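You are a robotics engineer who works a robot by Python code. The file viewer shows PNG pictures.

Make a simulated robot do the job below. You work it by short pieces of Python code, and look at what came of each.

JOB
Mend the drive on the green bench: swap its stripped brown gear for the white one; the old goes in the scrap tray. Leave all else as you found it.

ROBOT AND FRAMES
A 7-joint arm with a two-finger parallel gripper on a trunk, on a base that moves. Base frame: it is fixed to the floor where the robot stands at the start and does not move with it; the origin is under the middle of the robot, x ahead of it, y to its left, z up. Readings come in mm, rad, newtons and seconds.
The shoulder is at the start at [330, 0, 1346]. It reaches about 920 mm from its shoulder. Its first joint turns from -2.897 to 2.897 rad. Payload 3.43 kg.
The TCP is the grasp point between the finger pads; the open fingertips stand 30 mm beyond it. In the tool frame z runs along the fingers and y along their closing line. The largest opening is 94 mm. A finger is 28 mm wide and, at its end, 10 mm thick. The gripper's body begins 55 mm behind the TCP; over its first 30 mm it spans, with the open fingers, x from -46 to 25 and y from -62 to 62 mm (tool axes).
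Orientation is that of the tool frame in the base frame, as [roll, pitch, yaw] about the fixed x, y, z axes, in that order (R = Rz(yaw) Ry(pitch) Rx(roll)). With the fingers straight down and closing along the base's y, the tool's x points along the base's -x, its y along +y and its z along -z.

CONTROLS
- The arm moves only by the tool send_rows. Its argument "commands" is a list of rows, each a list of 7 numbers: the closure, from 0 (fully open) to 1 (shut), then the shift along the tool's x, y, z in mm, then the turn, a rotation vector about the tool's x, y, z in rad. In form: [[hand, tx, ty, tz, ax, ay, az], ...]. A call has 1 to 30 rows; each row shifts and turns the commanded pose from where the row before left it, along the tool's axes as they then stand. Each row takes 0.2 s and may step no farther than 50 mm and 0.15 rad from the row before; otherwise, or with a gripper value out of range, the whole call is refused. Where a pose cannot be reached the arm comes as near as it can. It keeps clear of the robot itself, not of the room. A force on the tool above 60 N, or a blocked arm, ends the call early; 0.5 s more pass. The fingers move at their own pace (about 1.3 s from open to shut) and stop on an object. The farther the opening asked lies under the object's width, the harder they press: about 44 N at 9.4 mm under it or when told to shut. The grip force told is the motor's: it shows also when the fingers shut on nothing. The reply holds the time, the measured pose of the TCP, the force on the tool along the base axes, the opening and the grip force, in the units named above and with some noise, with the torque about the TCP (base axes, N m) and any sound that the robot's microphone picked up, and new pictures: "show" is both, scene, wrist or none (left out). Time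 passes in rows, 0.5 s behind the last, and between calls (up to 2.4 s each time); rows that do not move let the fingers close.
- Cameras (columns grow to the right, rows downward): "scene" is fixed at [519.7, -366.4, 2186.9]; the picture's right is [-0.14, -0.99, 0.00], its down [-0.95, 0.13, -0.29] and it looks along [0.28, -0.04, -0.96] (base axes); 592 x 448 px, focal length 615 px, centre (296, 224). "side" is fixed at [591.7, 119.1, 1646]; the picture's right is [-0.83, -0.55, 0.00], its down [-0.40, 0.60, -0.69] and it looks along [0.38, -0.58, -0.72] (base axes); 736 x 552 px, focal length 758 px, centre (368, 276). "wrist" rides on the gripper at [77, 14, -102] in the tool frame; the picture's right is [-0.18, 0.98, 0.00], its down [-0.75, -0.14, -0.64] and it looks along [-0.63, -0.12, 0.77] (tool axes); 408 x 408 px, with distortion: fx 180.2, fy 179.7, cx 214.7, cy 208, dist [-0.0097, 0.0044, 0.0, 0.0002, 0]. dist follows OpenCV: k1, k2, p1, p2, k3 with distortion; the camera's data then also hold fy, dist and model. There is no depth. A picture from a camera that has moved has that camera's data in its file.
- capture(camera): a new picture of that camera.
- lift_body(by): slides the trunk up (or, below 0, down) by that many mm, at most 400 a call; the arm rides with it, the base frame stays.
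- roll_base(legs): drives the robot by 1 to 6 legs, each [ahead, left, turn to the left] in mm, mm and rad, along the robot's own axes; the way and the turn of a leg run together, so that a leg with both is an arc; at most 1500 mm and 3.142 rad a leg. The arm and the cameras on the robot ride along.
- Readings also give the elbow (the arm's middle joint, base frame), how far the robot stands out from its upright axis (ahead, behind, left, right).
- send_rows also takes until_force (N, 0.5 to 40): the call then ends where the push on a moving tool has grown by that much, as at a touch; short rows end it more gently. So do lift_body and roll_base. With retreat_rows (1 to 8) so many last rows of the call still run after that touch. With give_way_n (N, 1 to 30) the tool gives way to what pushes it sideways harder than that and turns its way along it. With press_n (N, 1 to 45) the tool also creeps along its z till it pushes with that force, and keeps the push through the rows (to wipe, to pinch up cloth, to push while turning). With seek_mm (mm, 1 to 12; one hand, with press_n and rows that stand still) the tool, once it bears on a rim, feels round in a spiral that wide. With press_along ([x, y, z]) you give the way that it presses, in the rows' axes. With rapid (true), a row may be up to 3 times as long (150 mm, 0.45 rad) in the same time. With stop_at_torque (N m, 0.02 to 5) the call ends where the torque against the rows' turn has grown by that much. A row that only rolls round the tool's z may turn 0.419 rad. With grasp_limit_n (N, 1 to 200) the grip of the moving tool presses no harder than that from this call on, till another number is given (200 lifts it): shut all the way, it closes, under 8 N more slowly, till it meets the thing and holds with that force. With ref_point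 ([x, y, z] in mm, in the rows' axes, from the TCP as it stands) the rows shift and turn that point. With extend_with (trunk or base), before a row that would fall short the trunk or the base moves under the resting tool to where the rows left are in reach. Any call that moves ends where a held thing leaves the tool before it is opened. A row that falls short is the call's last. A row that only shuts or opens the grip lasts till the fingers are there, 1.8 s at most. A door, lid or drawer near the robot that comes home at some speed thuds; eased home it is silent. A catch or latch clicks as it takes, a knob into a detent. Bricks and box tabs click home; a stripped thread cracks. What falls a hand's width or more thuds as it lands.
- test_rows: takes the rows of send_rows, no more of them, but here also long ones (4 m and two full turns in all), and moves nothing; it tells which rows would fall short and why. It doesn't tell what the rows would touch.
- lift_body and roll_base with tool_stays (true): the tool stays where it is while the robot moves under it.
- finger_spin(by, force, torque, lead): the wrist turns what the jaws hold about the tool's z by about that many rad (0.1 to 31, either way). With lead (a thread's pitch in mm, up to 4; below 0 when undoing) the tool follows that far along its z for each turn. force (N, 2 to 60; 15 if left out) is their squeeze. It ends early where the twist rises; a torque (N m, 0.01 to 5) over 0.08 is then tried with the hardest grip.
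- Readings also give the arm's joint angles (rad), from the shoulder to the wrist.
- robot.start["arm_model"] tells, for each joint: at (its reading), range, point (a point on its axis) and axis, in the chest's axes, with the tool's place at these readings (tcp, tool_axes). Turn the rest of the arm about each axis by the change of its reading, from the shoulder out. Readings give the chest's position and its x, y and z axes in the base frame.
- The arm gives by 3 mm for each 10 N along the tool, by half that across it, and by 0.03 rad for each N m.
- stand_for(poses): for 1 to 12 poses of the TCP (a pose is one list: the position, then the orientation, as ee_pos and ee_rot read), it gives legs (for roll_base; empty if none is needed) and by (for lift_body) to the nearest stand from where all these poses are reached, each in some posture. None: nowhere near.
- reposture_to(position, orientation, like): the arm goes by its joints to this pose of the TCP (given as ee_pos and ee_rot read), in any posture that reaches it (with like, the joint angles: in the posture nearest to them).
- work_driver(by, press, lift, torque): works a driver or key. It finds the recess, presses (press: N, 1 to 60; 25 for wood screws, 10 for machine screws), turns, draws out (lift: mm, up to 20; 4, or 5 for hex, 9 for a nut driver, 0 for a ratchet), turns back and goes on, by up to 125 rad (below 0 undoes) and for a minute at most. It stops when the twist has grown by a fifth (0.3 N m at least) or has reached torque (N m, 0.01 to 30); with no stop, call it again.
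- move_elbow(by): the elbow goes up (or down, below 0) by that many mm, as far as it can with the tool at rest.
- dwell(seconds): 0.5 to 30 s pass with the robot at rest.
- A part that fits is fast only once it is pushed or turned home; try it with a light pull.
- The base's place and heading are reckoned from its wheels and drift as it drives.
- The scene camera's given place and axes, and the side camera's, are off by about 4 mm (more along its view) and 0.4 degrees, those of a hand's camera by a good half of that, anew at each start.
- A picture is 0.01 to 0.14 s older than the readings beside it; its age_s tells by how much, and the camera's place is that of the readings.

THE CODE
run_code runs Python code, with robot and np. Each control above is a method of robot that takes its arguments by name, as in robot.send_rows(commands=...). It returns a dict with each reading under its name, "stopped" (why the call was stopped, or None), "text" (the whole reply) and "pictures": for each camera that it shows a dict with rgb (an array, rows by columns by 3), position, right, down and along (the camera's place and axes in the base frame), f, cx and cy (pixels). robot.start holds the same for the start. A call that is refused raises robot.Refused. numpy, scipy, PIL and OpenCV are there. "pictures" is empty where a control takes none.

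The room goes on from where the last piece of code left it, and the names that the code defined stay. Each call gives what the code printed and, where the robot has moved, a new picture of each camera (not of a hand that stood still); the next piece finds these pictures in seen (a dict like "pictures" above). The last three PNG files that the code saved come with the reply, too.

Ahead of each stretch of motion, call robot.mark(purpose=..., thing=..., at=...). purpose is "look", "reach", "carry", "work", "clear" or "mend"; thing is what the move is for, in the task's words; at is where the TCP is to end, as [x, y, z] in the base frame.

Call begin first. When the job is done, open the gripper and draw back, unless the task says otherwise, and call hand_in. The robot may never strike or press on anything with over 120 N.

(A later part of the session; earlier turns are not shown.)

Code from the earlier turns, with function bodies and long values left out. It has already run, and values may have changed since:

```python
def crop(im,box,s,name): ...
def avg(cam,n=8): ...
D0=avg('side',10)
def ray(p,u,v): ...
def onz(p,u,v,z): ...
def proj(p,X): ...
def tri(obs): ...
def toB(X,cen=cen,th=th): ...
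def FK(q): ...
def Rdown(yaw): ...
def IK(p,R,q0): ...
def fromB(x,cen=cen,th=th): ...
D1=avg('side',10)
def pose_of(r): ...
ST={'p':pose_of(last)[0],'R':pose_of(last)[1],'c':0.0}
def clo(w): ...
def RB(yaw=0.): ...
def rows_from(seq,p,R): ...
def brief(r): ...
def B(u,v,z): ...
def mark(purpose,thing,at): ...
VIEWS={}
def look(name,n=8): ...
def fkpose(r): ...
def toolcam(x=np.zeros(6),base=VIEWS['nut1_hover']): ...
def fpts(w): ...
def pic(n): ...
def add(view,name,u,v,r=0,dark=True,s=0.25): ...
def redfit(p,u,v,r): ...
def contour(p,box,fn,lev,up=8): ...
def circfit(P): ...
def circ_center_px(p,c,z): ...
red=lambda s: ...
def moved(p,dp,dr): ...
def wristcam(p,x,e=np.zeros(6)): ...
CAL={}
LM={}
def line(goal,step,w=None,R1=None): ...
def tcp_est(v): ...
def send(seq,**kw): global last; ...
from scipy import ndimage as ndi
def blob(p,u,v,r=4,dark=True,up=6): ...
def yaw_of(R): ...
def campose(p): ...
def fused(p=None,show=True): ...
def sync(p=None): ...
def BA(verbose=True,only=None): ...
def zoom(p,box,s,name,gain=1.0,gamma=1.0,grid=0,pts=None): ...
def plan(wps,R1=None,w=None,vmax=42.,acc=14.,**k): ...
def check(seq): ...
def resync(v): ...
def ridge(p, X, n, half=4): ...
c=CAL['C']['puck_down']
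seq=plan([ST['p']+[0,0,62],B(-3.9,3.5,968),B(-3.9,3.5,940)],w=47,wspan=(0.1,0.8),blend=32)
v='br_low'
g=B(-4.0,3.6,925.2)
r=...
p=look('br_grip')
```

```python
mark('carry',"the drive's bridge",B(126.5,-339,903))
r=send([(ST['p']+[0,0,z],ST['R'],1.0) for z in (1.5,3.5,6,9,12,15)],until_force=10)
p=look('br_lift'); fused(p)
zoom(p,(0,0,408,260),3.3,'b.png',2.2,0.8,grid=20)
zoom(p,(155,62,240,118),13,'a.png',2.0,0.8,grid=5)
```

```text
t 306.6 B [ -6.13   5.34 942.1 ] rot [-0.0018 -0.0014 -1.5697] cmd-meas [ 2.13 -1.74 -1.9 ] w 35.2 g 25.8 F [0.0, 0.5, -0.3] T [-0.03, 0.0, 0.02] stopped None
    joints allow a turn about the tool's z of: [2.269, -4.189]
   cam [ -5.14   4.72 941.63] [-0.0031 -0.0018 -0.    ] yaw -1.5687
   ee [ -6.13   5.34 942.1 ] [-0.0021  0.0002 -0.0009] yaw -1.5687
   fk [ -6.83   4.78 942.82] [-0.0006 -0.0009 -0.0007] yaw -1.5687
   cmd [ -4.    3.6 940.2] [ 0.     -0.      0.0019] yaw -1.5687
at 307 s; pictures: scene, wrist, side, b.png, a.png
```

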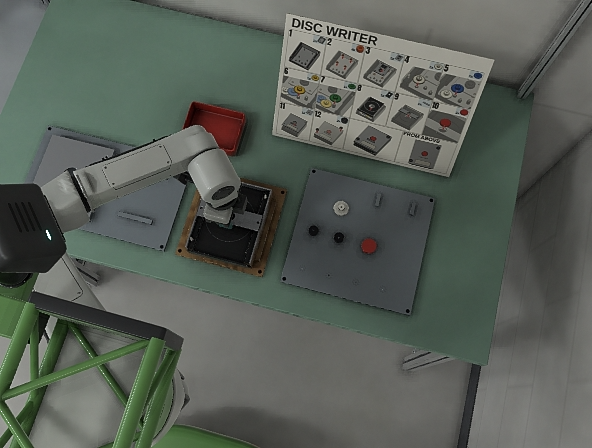

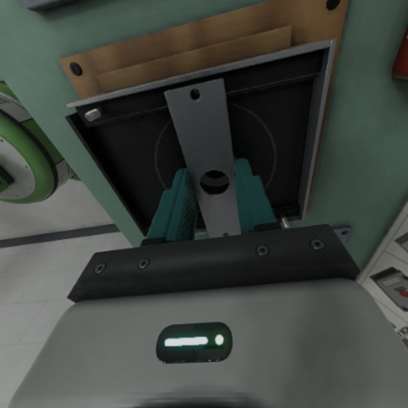

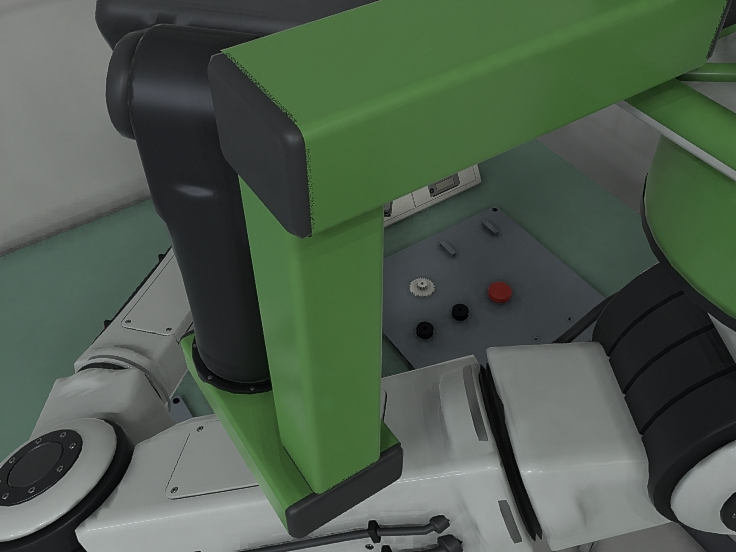

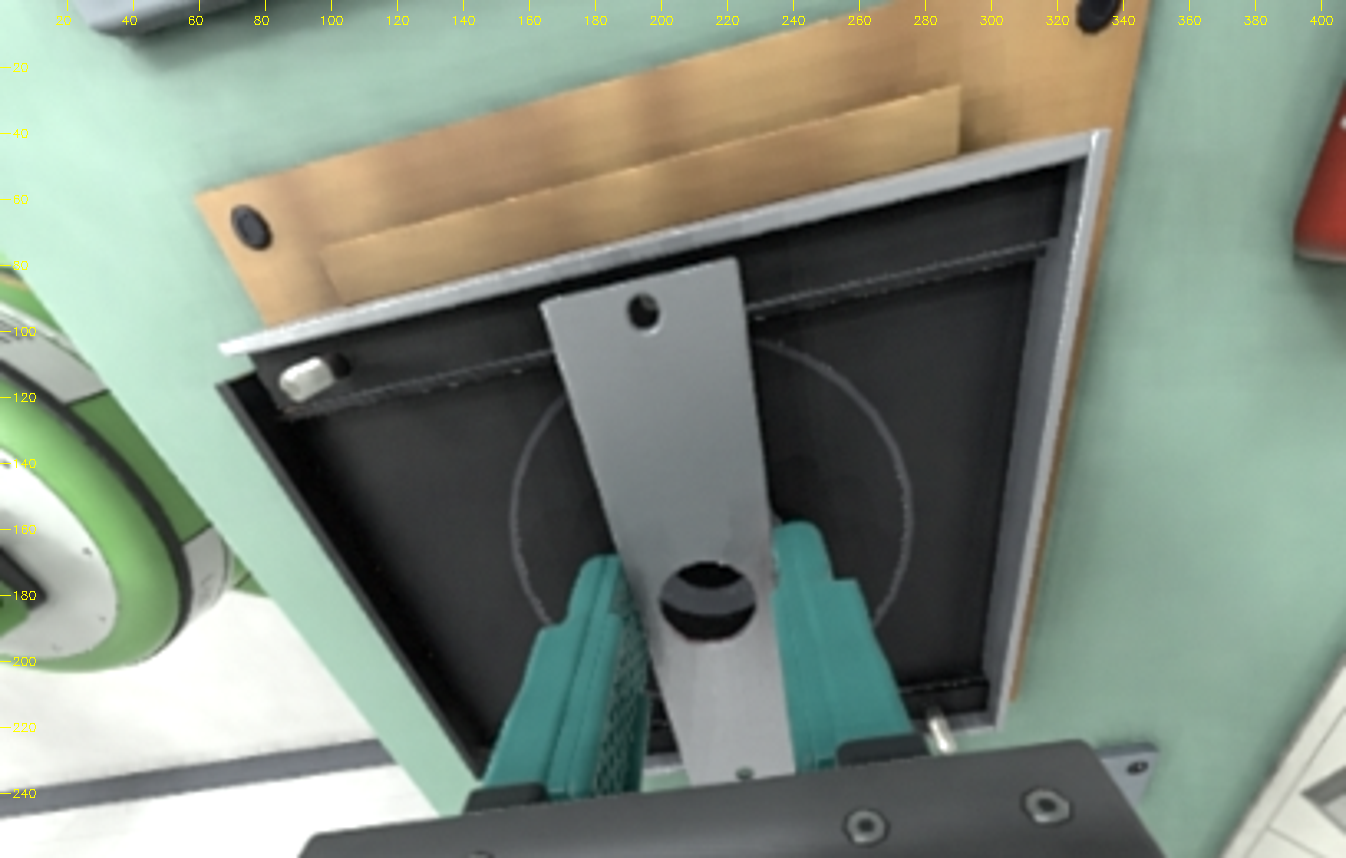

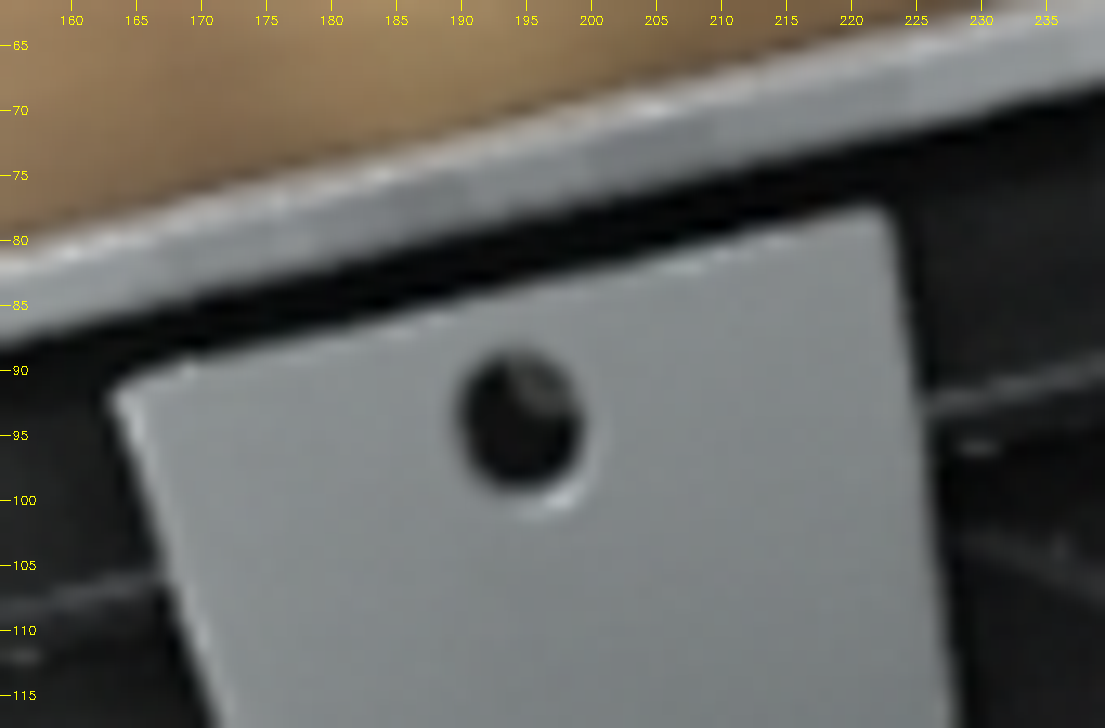

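```python
for v in('br_grip','br_lift'):
    c=wristcam(VIEWS[v],CAL['w'])
    for k,rr in(('Bnl',7),('Rfl',3)):
        u,w=proj(c,LM[k])-.5; add(v,k,u,w,rr)
BR=(128,-341)
seq=plan([ST['p']+[0,0,30],B(*BR,968),B(*BR,912)],blend=30)
check(seq); r=send(seq)
p=look('br_over')
r=send(line(ST['p']+[0,0,-14],1.4),until_force=2.5); print(toB(r['elbow']))
p=look('br_down'); P,R=fused(p); BR_REST=toB(P)
zoom(p,(0,0,408,260),3.3,'b.png',1.8,0.8,grid=20,pts=proj(wristcam(p,CAL['w']),[LM[k] for k in LM])-.5)
S3=avg('scene',10); zoom(S3,(170,160,295,285),9,'a.png',2.5,0.8,grid=10)
```

```text
14 every row is in reach
t 309.8 B [ 127.03 -339.82  912.3 ] rot [-0.0018 -0.0014 -1.5697] cmd-meas [ 0.97 -1.18 -0.3 ] w 35.2 g 26.3 F [0.5, 0.3, -0.8] T [0.03, 0.02, 0.0] stopped None
    joints allow a turn about the tool's z of: [2.269, -3.665]
t 312.2 B [ 126.06 -341.64  903.1 ] rot [-0.0018 -0.0014 -1.5697] cmd-meas [1.94 0.64 0.  ] w 35.2 g 26.0 F [0.1, -0.7, 1.3] T [0.0, -0.02, -0.03] stopped stopped in row 9: the force on the tool changed by as much as was asked; the commanded pose now lies on the row's line, as far along as the tool got
    joints allow a turn about the tool's z of: [2.269, -3.84]
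    stopped in row 9: the force on the tool changed by as much as was asked; the commanded pose now lies on the row's line, as far along as the tool got
[ -55.11618266  -78.3789697  1198.6       ]
   cam [ 127.   -341.35  901.76] [-0.0015 -0.0009  0.    ] yaw -1.5687
   ee [ 126.06 -341.64  903.1 ] [-0.0021  0.0002 -0.0009] yaw -1.5687
   fk [ 124.33 -341.07  903.75] [-0.0006  0.0001 -0.0005] yaw -1.5687
   cmd [ 128.  -341.   903.1] [ 0.     -0.      0.0019] yaw -1.5687
at 312 s; pictures: scene, wrist, side, b.png, a.png
```

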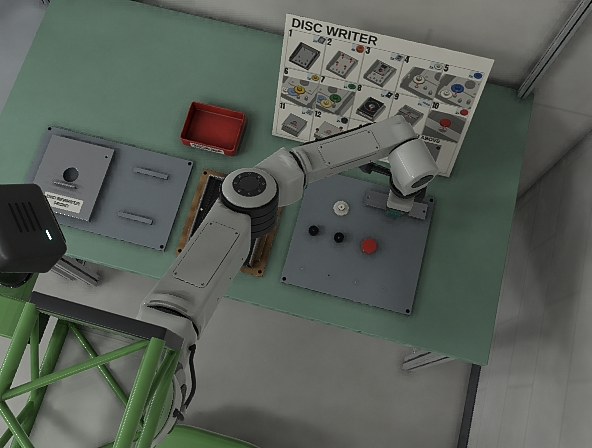

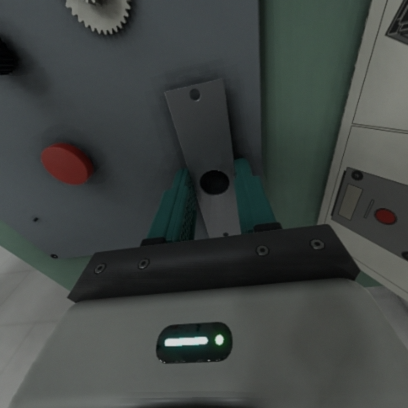

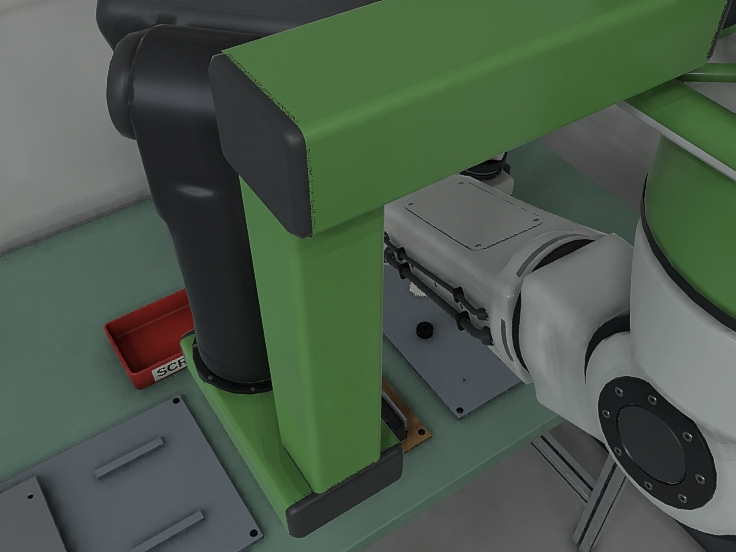

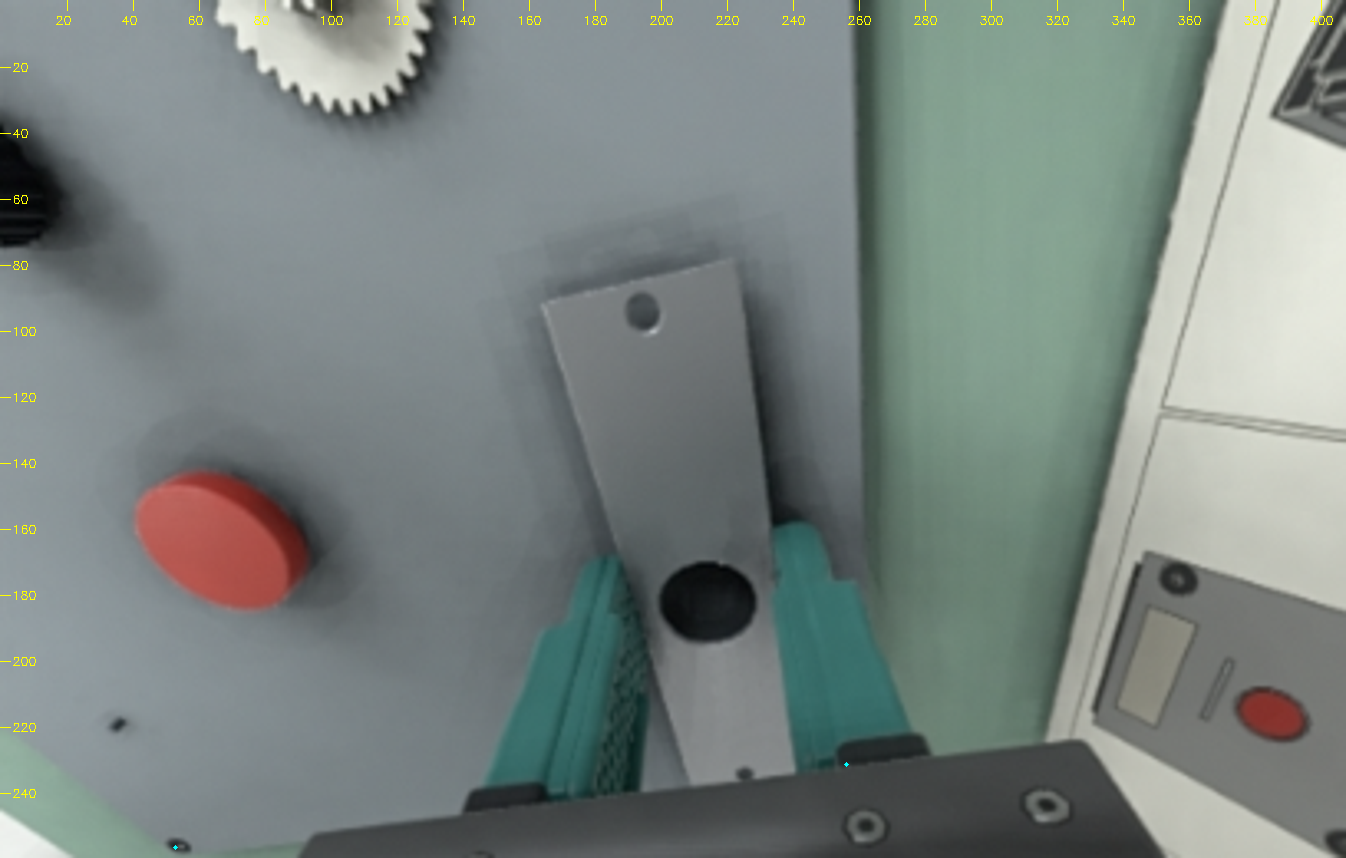

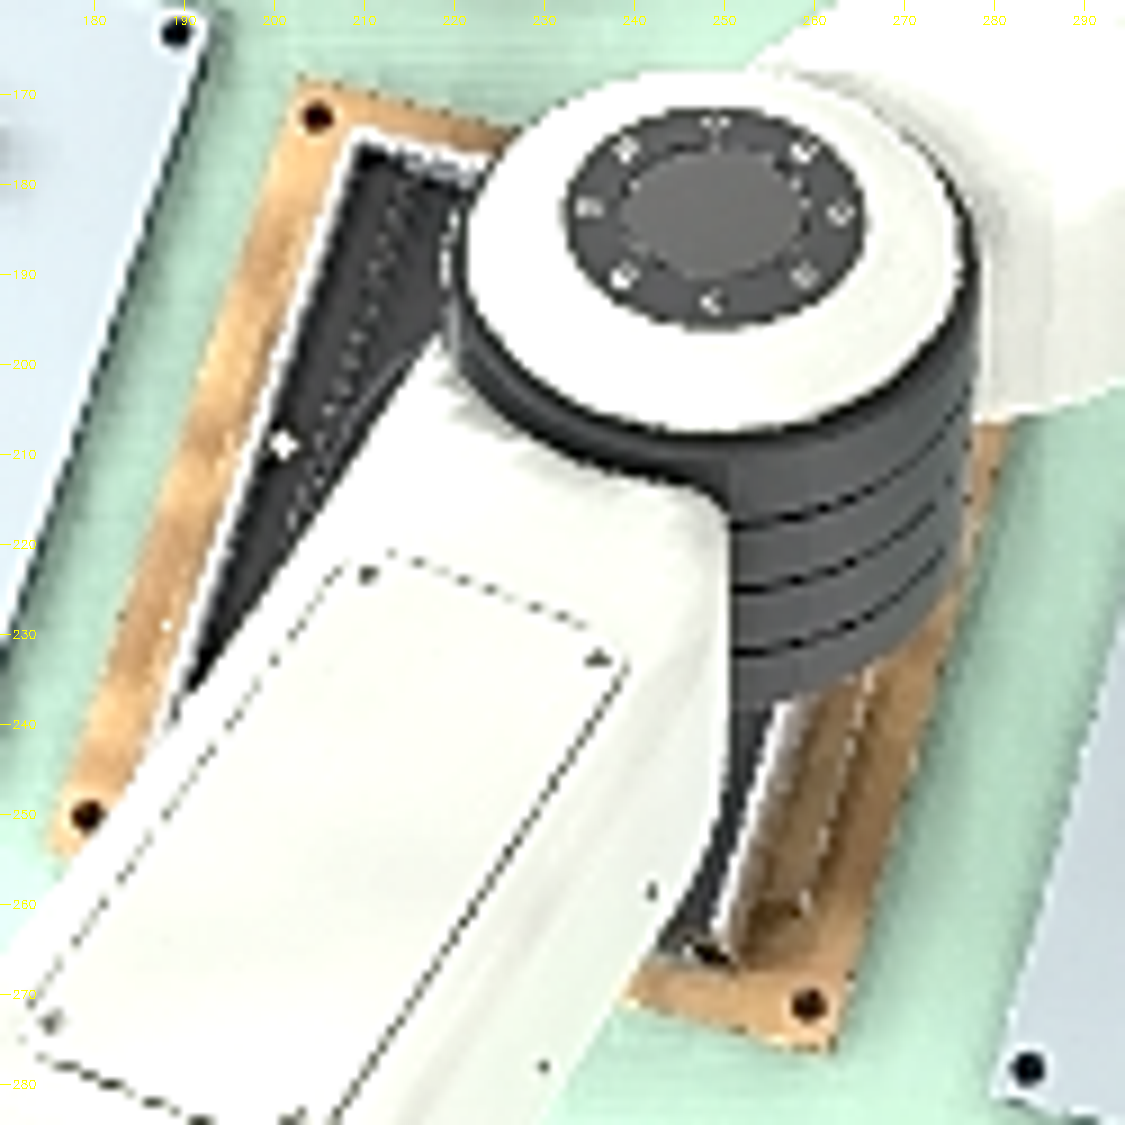

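```python
zoom(VIEWS['br_lift'],(55,95,165,245),7,'a.png',4,0.7,grid=10)
zoom(VIEWS['nut2_low'],(165,125,215,185),16,'b.png',3,0.7,grid=5)
zoom(D1,(378,380,440,450),14,'c.png',3,0.7,grid=5)
```

```text
at 312 s; pictures: a.png, b.png, c.png
```

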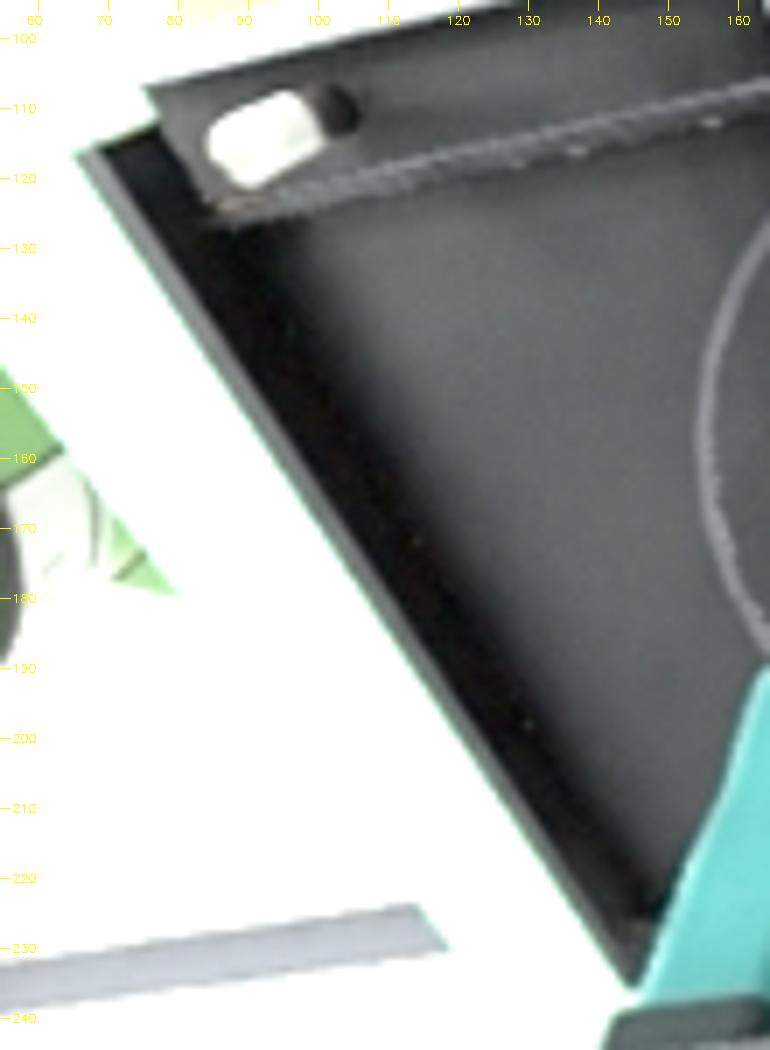

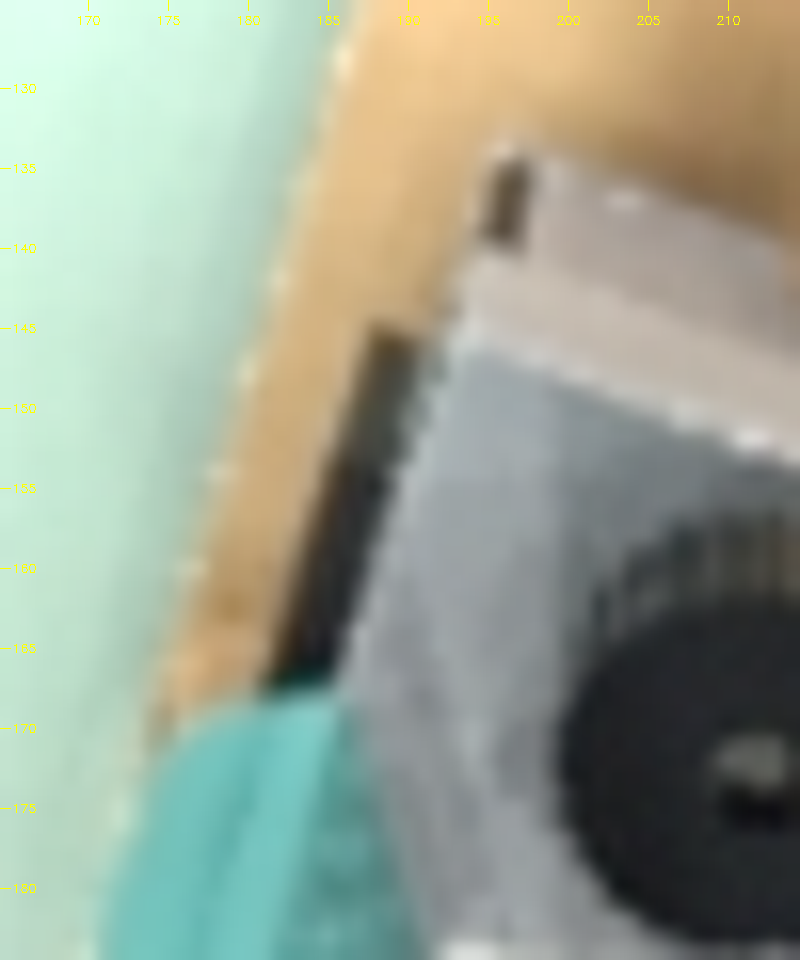

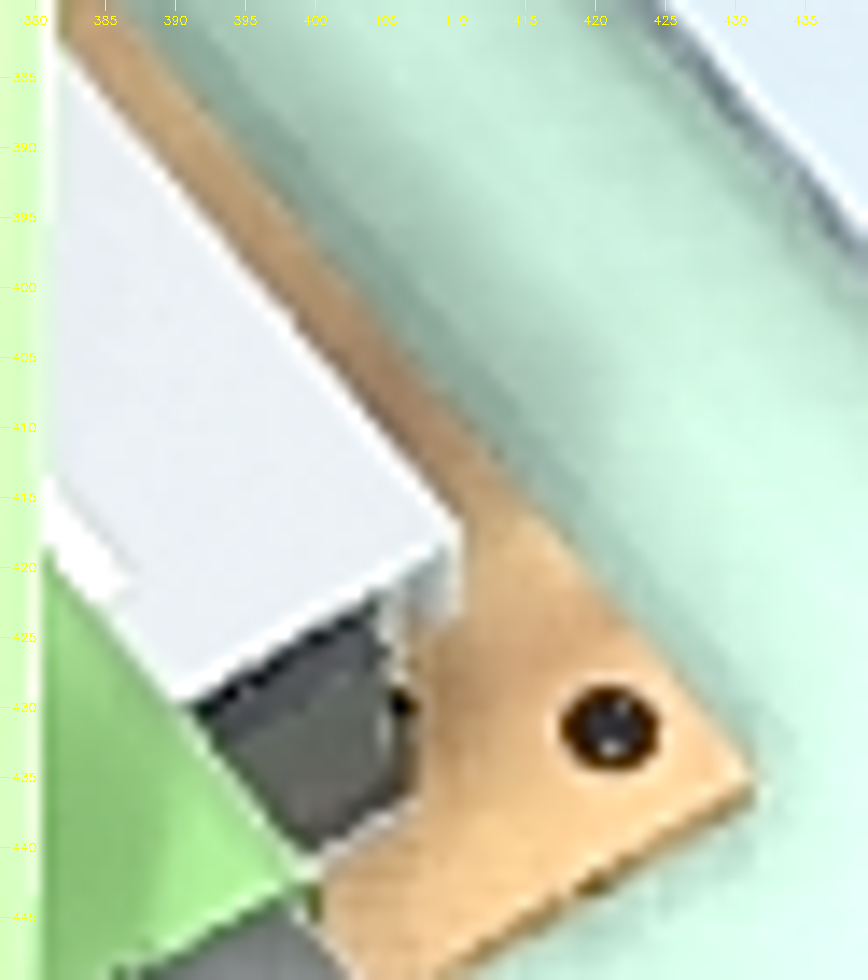

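```python
zoom(D0,(270,440,365,520),12,'a.png',3,0.7,grid=5)
zoom(D0,(315,105,385,180),13,'b.png',1.6,0.8)
zoom(D0,(195,80,355,160),8,'c.png',1.6,0.8)
```

```text
at 312 s; pictures: a.png, b.png, c.png
```

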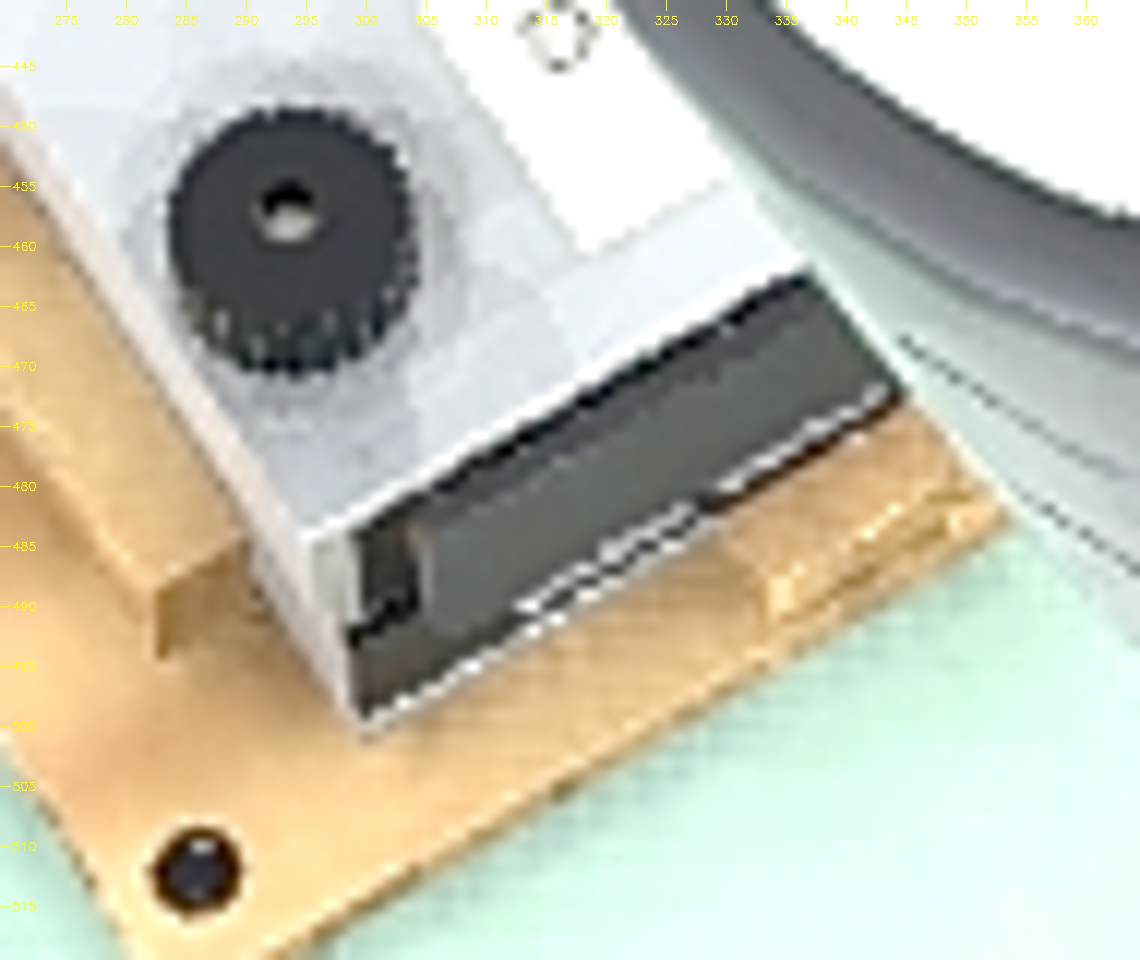

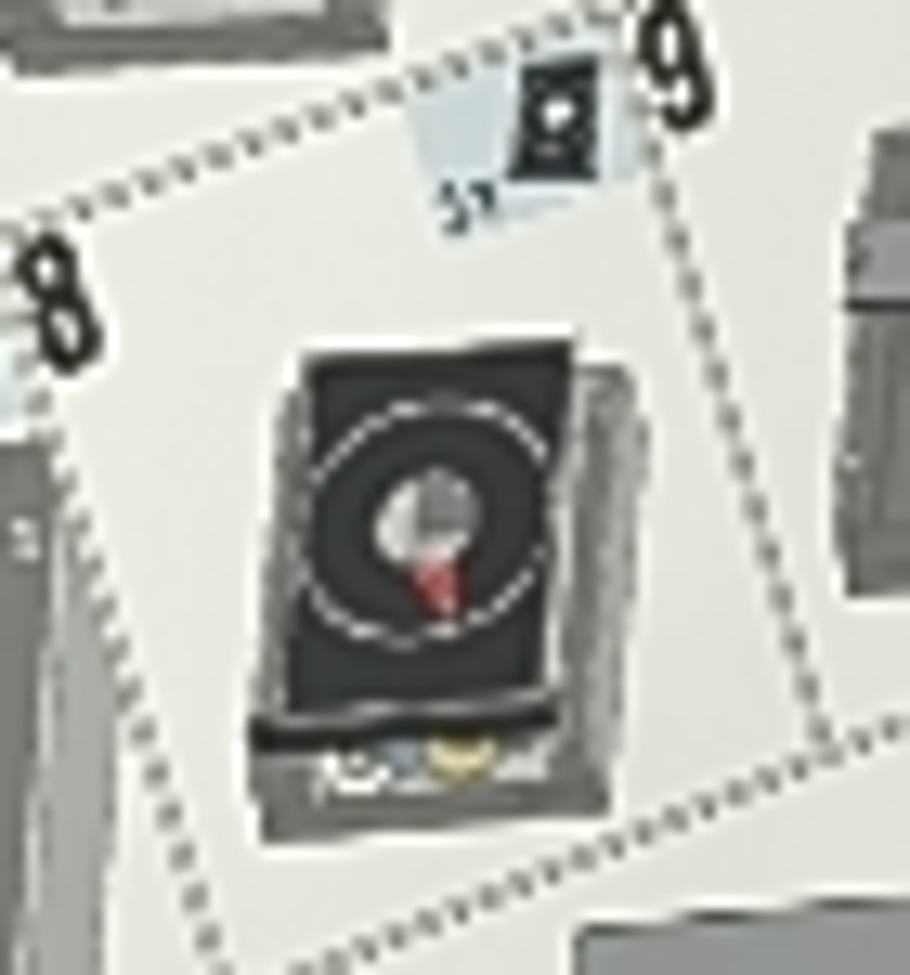

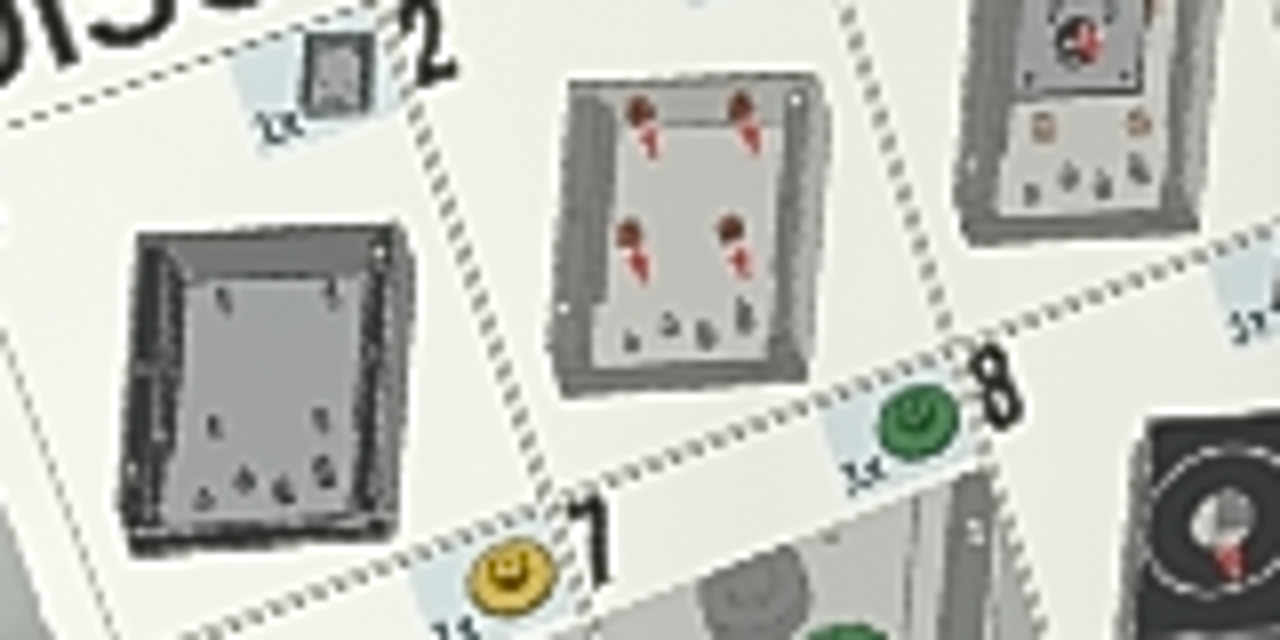

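```python
BA(False)
C=CAL['C']
X,e=tri([(C[k],u+.5,w+.5) for k,u,w in(('D',304.7,485.3),('nut2_low',185.7,153),('br_lift',65.2,116.4),('puck_low',74.2,111.6))]); print('top front left',toB(X),e)
for z in(897,899,901): print(z,toB(onz(C['puck_low'],74.7,112.1,z)).round(1),toB(onz(C['puck_low'],78.8,111.5,z)).round(1),toB(onz(C['br_lift'],145,236.5,z)).round(1))
for z in(880,883,886,889): print('bottom',z,toB(onz(C['nut2_low'],188.2,145.3,z)).round(1))
print('tray edge at 893',[toB(onz(C['br_lift'],u+.5,w+.5,893)).round(1).tolist() for u,w in((86,126),(160,109.5),(316,73),(313,78),(297,207))])
print('rail at 898',[toB(onz(C['br_lift'],u+.5,w+.5,898)).round(1).tolist() for u,w in((84,123),(75,107),(160,107),(316,72))])
print('wall at 906',[toB(onz(C['br_lift'],u+.5,w+.5,906)).round(1).tolist() for u,w in((66,104),(68,108),(336,38.5),(329,47),(303,219))])
```

```text
wrist [0.3319, 1.1353, -0.4403, 0.0015, 0.0003, 0.0018] sd [0.2954, 0.2181, 0.398, 0.0009, 0.0014, 0.0013] pad 1.09 zmat 867.45 0.42 cost 39.8
  resid ('w1', 'nutF') [1.58 0.86]
top front left [-101.09453697   69.34579985  903.89131744] [0.8, 1.26, 0.3, 0.28]
897 [-105.9   69.1  897. ] [-102.4   68.9  897. ] [-105.6  -68.4  897. ]
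899 [-104.5   69.2  899. ] [-101.   69.  899.] [-104.   -66.3  899. ]
901 [-103.    69.4  901. ] [-99.6  69.2 901. ] [-102.5  -64.3  901. ]
bottom 880 [-101.6   65.9  880. ]
bottom 883 [-101.7   67.2  883. ]
bottom 886 [-101.7   68.4  886. ]
bottom 889 [-101.7   69.6  889. ]
tray edge at 893 [[-98.1, 59.3, 893.0], [-36.1, 59.6, 893.0], [75.1, 61.3, 893.0], [73.6, 58.8, 893.0], [75.1, -58.4, 893.0]]
rail at 898 [[-94.6, 62.3, 898.0], [-94.1, 73.2, 898.0], [-34.0, 61.8, 898.0], [72.8, 62.5, 898.0]]
wall at 906 [[-93.2, 76.4, 906.0], [-93.5, 74.0, 906.0], [77.7, 77.2, 906.0], [74.6, 74.2, 906.0], [77.4, -64.6, 906.0]]
at 312 s; pictures: none, as the robot has not moved
```

```python
mark('clear',"the drive's bridge",ST['p']+[0,0,40])
r=send([(ST['p'],ST['R'],clo(46))])
mark('reach',"the drive's disc tray, by its front plate",B(-99.6,3.6,924))
seq=plan([ST['p']+[0,0,66],B(-98.5,2.6,972),B(-98.5,2.6,942)],w=16,wspan=(0.15,0.85),blend=32)
check(seq); r=send(seq)
p=look('tr_low'); fused(p)
zoom(p,(0,0,408,260),3.3,'b.png',2.5,0.8,grid=20,pts=proj(wristcam(p,CAL['w']),[LM[k] for k in LM])-.5)
zoom(p,(165,70,265,235),6.5,'a.png',3.5,0.7,grid=5,pts=proj(wristcam(p,CAL['w']),[B(u,v,903.5) for u in(-101.3,-98) for v in(69.3,30,3.6,-62)])-.5)
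```

```text
t 313.3 B [ 126.29 -342.19  901.8 ] rot [-0.0018 -0.0014 -1.5697] cmd-meas [1.71 1.19 1.3 ] w 46.0 g 0.1 F [-0.1, 0.4, -1.0] T [-0.01, -0.01, 0.01] stopped None
    mean force: [0.09, 0.25, 0.55]
    joints allow a turn about the tool's z of: [2.269, -3.84]
15 every row is in reach
t 317.0 B [-98.94   6.25 941.6 ] rot [-0.0005  0.0041 -1.5667] cmd-meas [ 0.44 -3.65  0.4 ] w 16.3 g 0.0 F [0.0, -0.8, 1.0] T [-0.01, 0.04, 0.01] stopped None
    joints allow a turn about the tool's z of: [1.222, -4.014]
   cam [-98.02   4.52 940.63] [0.0003 0.0036 0.    ] yaw -1.568
   ee [-98.94   6.25 941.6 ] [0.0023 0.0029 0.0013] yaw -1.568
   fk [-98.72   5.26 942.12] [-0.0004  0.0022 -0.0014] yaw -1.568
   cmd [-98.5   2.6 942. ] [ 0.     -0.      0.0012] yaw -1.568
at 317 s; pictures: scene, wrist, side, b.png, a.png
```

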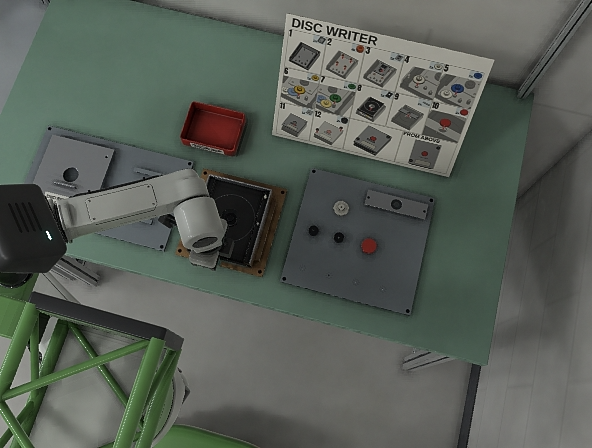

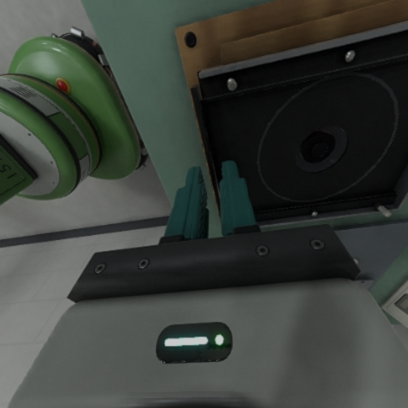

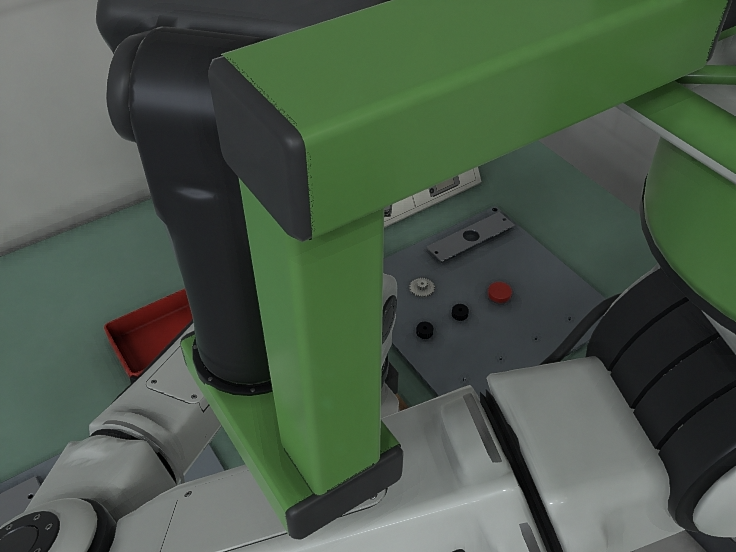

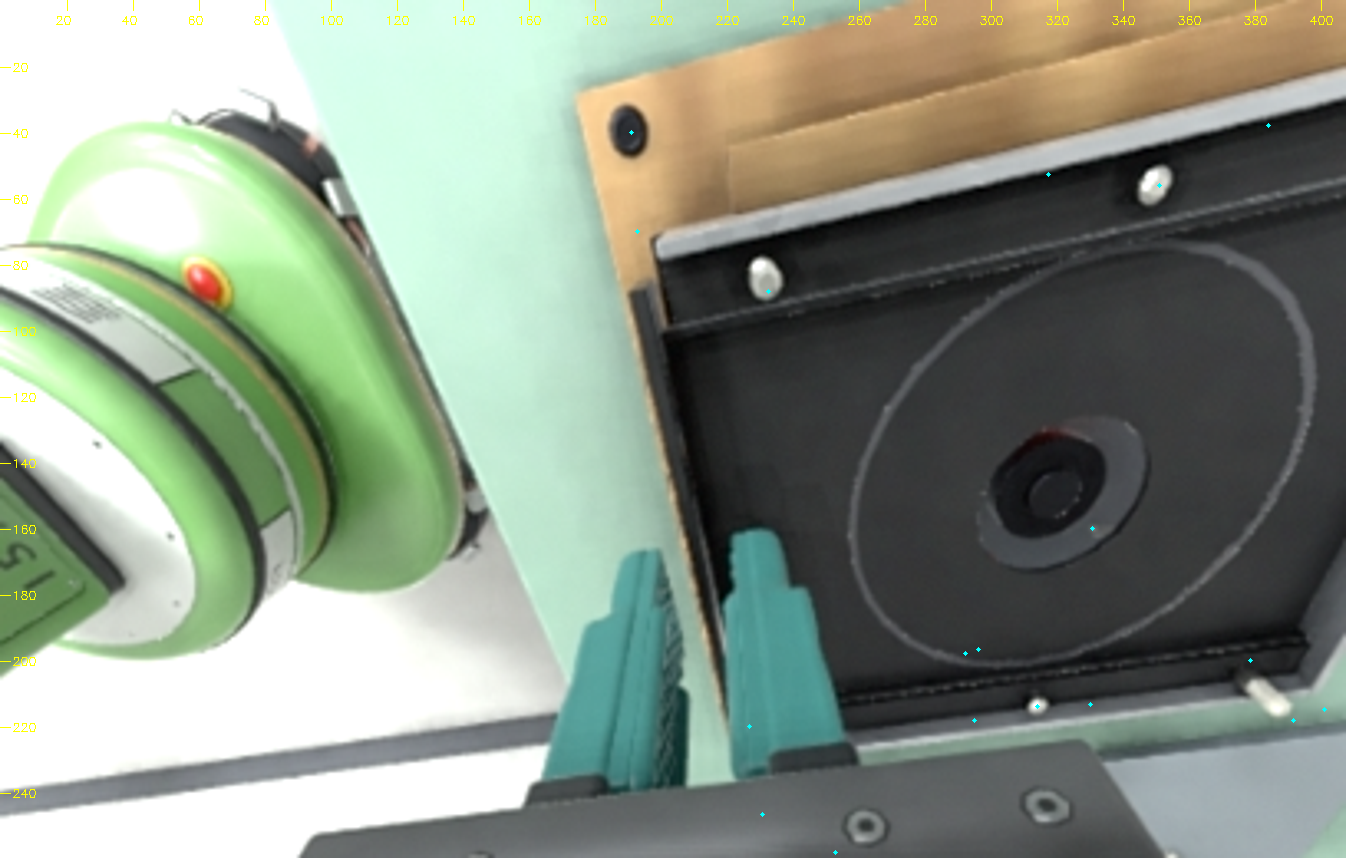

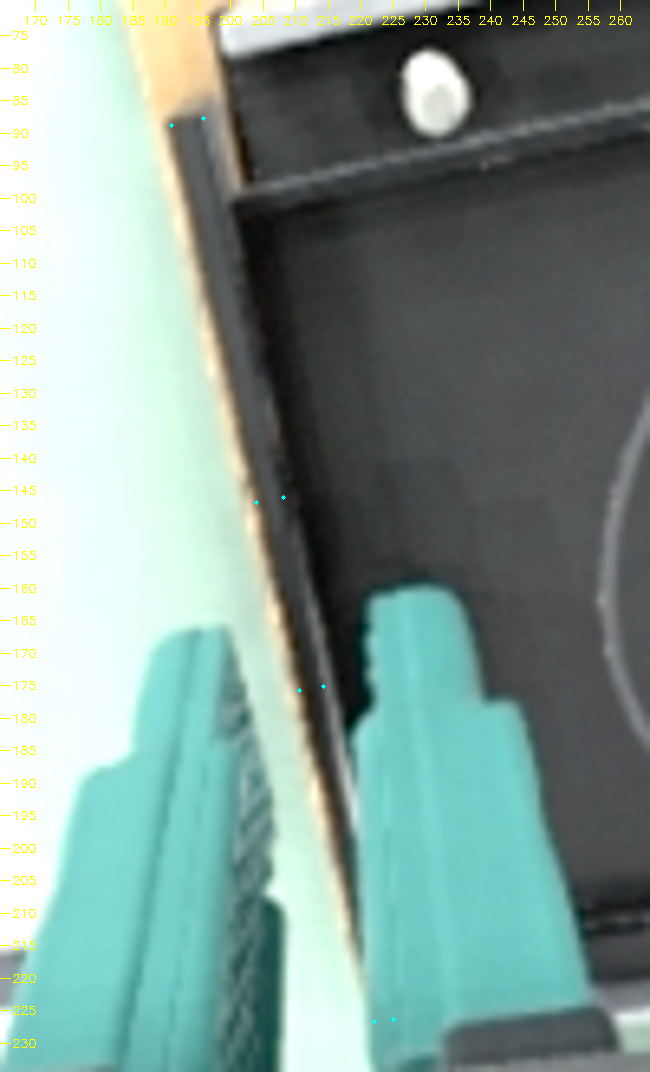

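```python
v='tr_low'; add(v,'Bnl',190.2,39.3,7); add(v,'bpR',314,213.4,s=.6); add(v,'bpL',350.3,55.5,s=.8)
BA(False); resync(v)
c=CAL['C'][v]; print([toB(onz(c,u+.5,w+.5,903.5)).round(1).tolist() for u,w in((190.3,88),(195.2,87),(203,147),(209.6,176),(214,176))])
g=B(-99.9,3.6,924.2)
r=send(plan([g],w=11,vmax=4.5,acc=4),until_force=4)
if not r['stopped']:
    r=send([(g,ST['R'],1.0)],grasp_limit_n=200)
p=look('tr_grip'); fused(p)
zoom(p,(150,20,408,250),5,'b.png',3,0.7,grid=20)
```

```text
wrist [0.3256, 1.1412, -0.4503, 0.0015, 0.0003, 0.0018] sd [0.2942, 0.2173, 0.3953, 0.0009, 0.0014, 0.0013] pad 1.09 zmat 867.44 0.42 cost 39.9
  resid ('w1', 'nutF') [1.59 0.86]
resync by [ 0.59  1.85 -1.41]
[[-101.4, 69.7, 903.5], [-98.1, 69.6, 903.5], [-102.0, 29.9, 903.5], [-102.0, 3.3, 903.5], [-98.2, 2.6, 903.5]]
t 319.0 B [-101.62    2.31  925.9 ] rot [-0.0005  0.0041 -1.5667] cmd-meas [ 1.72  1.29 -1.7 ] w 11.0 g 0.0 F [0.4, 0.0, 0.4] T [-0.02, -0.01, 0.02] stopped None
    joints allow a turn about the tool's z of: [1.222, -4.189]
t 319.6 B [-101.47    3.24  928.9 ] rot [-0.0015  0.0037 -1.5687] cmd-meas [ 1.57  0.36 -4.7 ] w 2.6 g 43.9 F [-0.3, -0.4, -0.6] T [0.01, 0.0, 0.01] stopped None
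    mean force: [-0.18, -0.2, -0.25]
    joints allow a turn about the tool's z of: [1.222, -4.189]
   cam [-99.3    2.68 926.51] [ 0.0004  0.0032 -0.    ] yaw -1.57
   ee [-101.47    3.24  928.9 ] [0.0014 0.0033 0.0014] yaw -1.57
   fk [-101.24    4.13  927.55] [-0.0006  0.0045  0.0024] yaw -1.57
   cmd [-99.9   3.6 924.2] [ 0.     -0.      0.0032] yaw -1.57
at 320 s; pictures: scene, wrist, side, b.png
```

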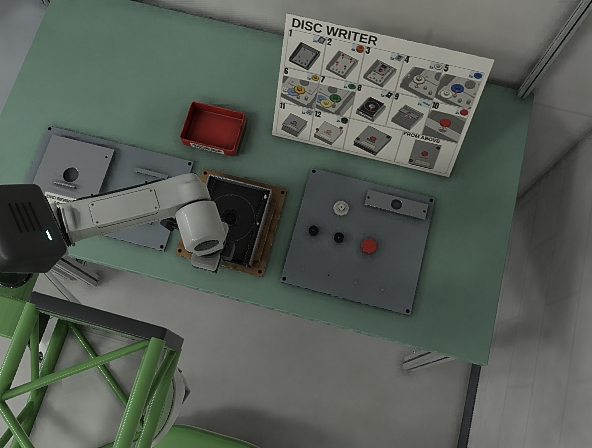

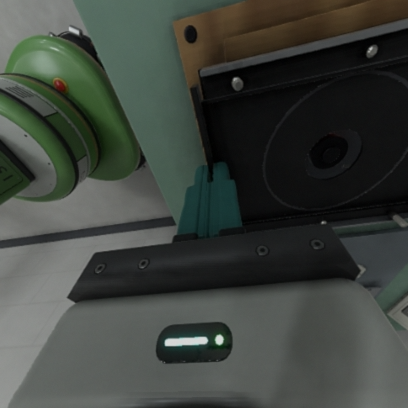

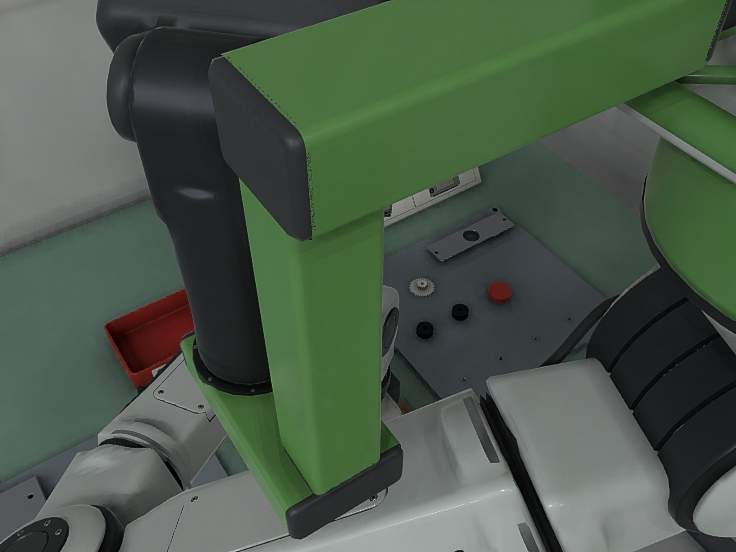

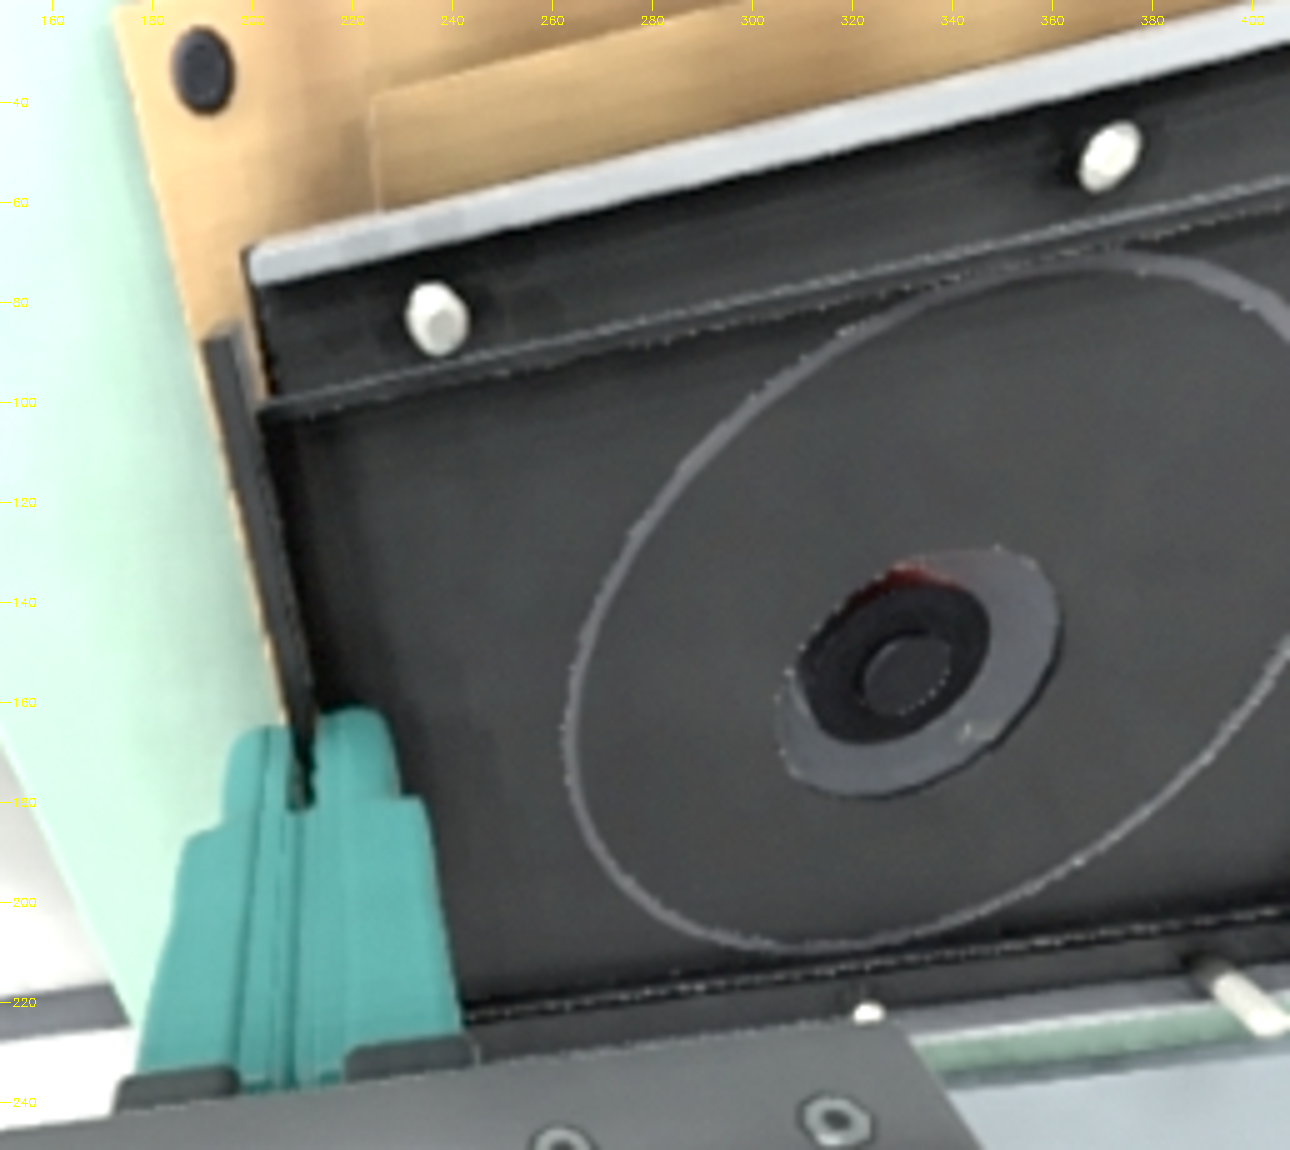

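```python
mark('carry',"the drive's disc tray",B(-86.5,212,911))
r=send([(ST['p']+[0,0,z],ST['R'],1.0) for z in (1.5,3.5,6,9,12,15,18)],until_force=8)
p=look('tr_lift'); fused(p)
zoom(p,(150,20,408,250),5,'b.png',3,0.7,grid=20)
```

```text
t 321.6 B [-101.14    3.48  943.9 ] rot [-0.0019  0.0047 -1.5667] cmd-meas [ 1.24  0.12 -1.7 ] w 2.6 g 43.6 F [-0.1, 0.9, -1.8] T [0.04, 0.04, 0.03] stopped None
    joints allow a turn about the tool's z of: [1.222, -4.014]
   cam [-101.88    3.04  943.56] [ 0.0025  0.0029 -0.    ] yaw -1.5681
   ee [-101.14    3.48  943.9 ] [0.0018 0.0042 0.0014] yaw -1.5681
   fk [-102.33    4.42  944.54] [ 0.0012  0.003  -0.0015] yaw -1.5681
   cmd [-99.9   3.6 942.2] [ 0.     -0.      0.0013] yaw -1.5681
at 322 s; pictures: scene, wrist, side, b.png
```

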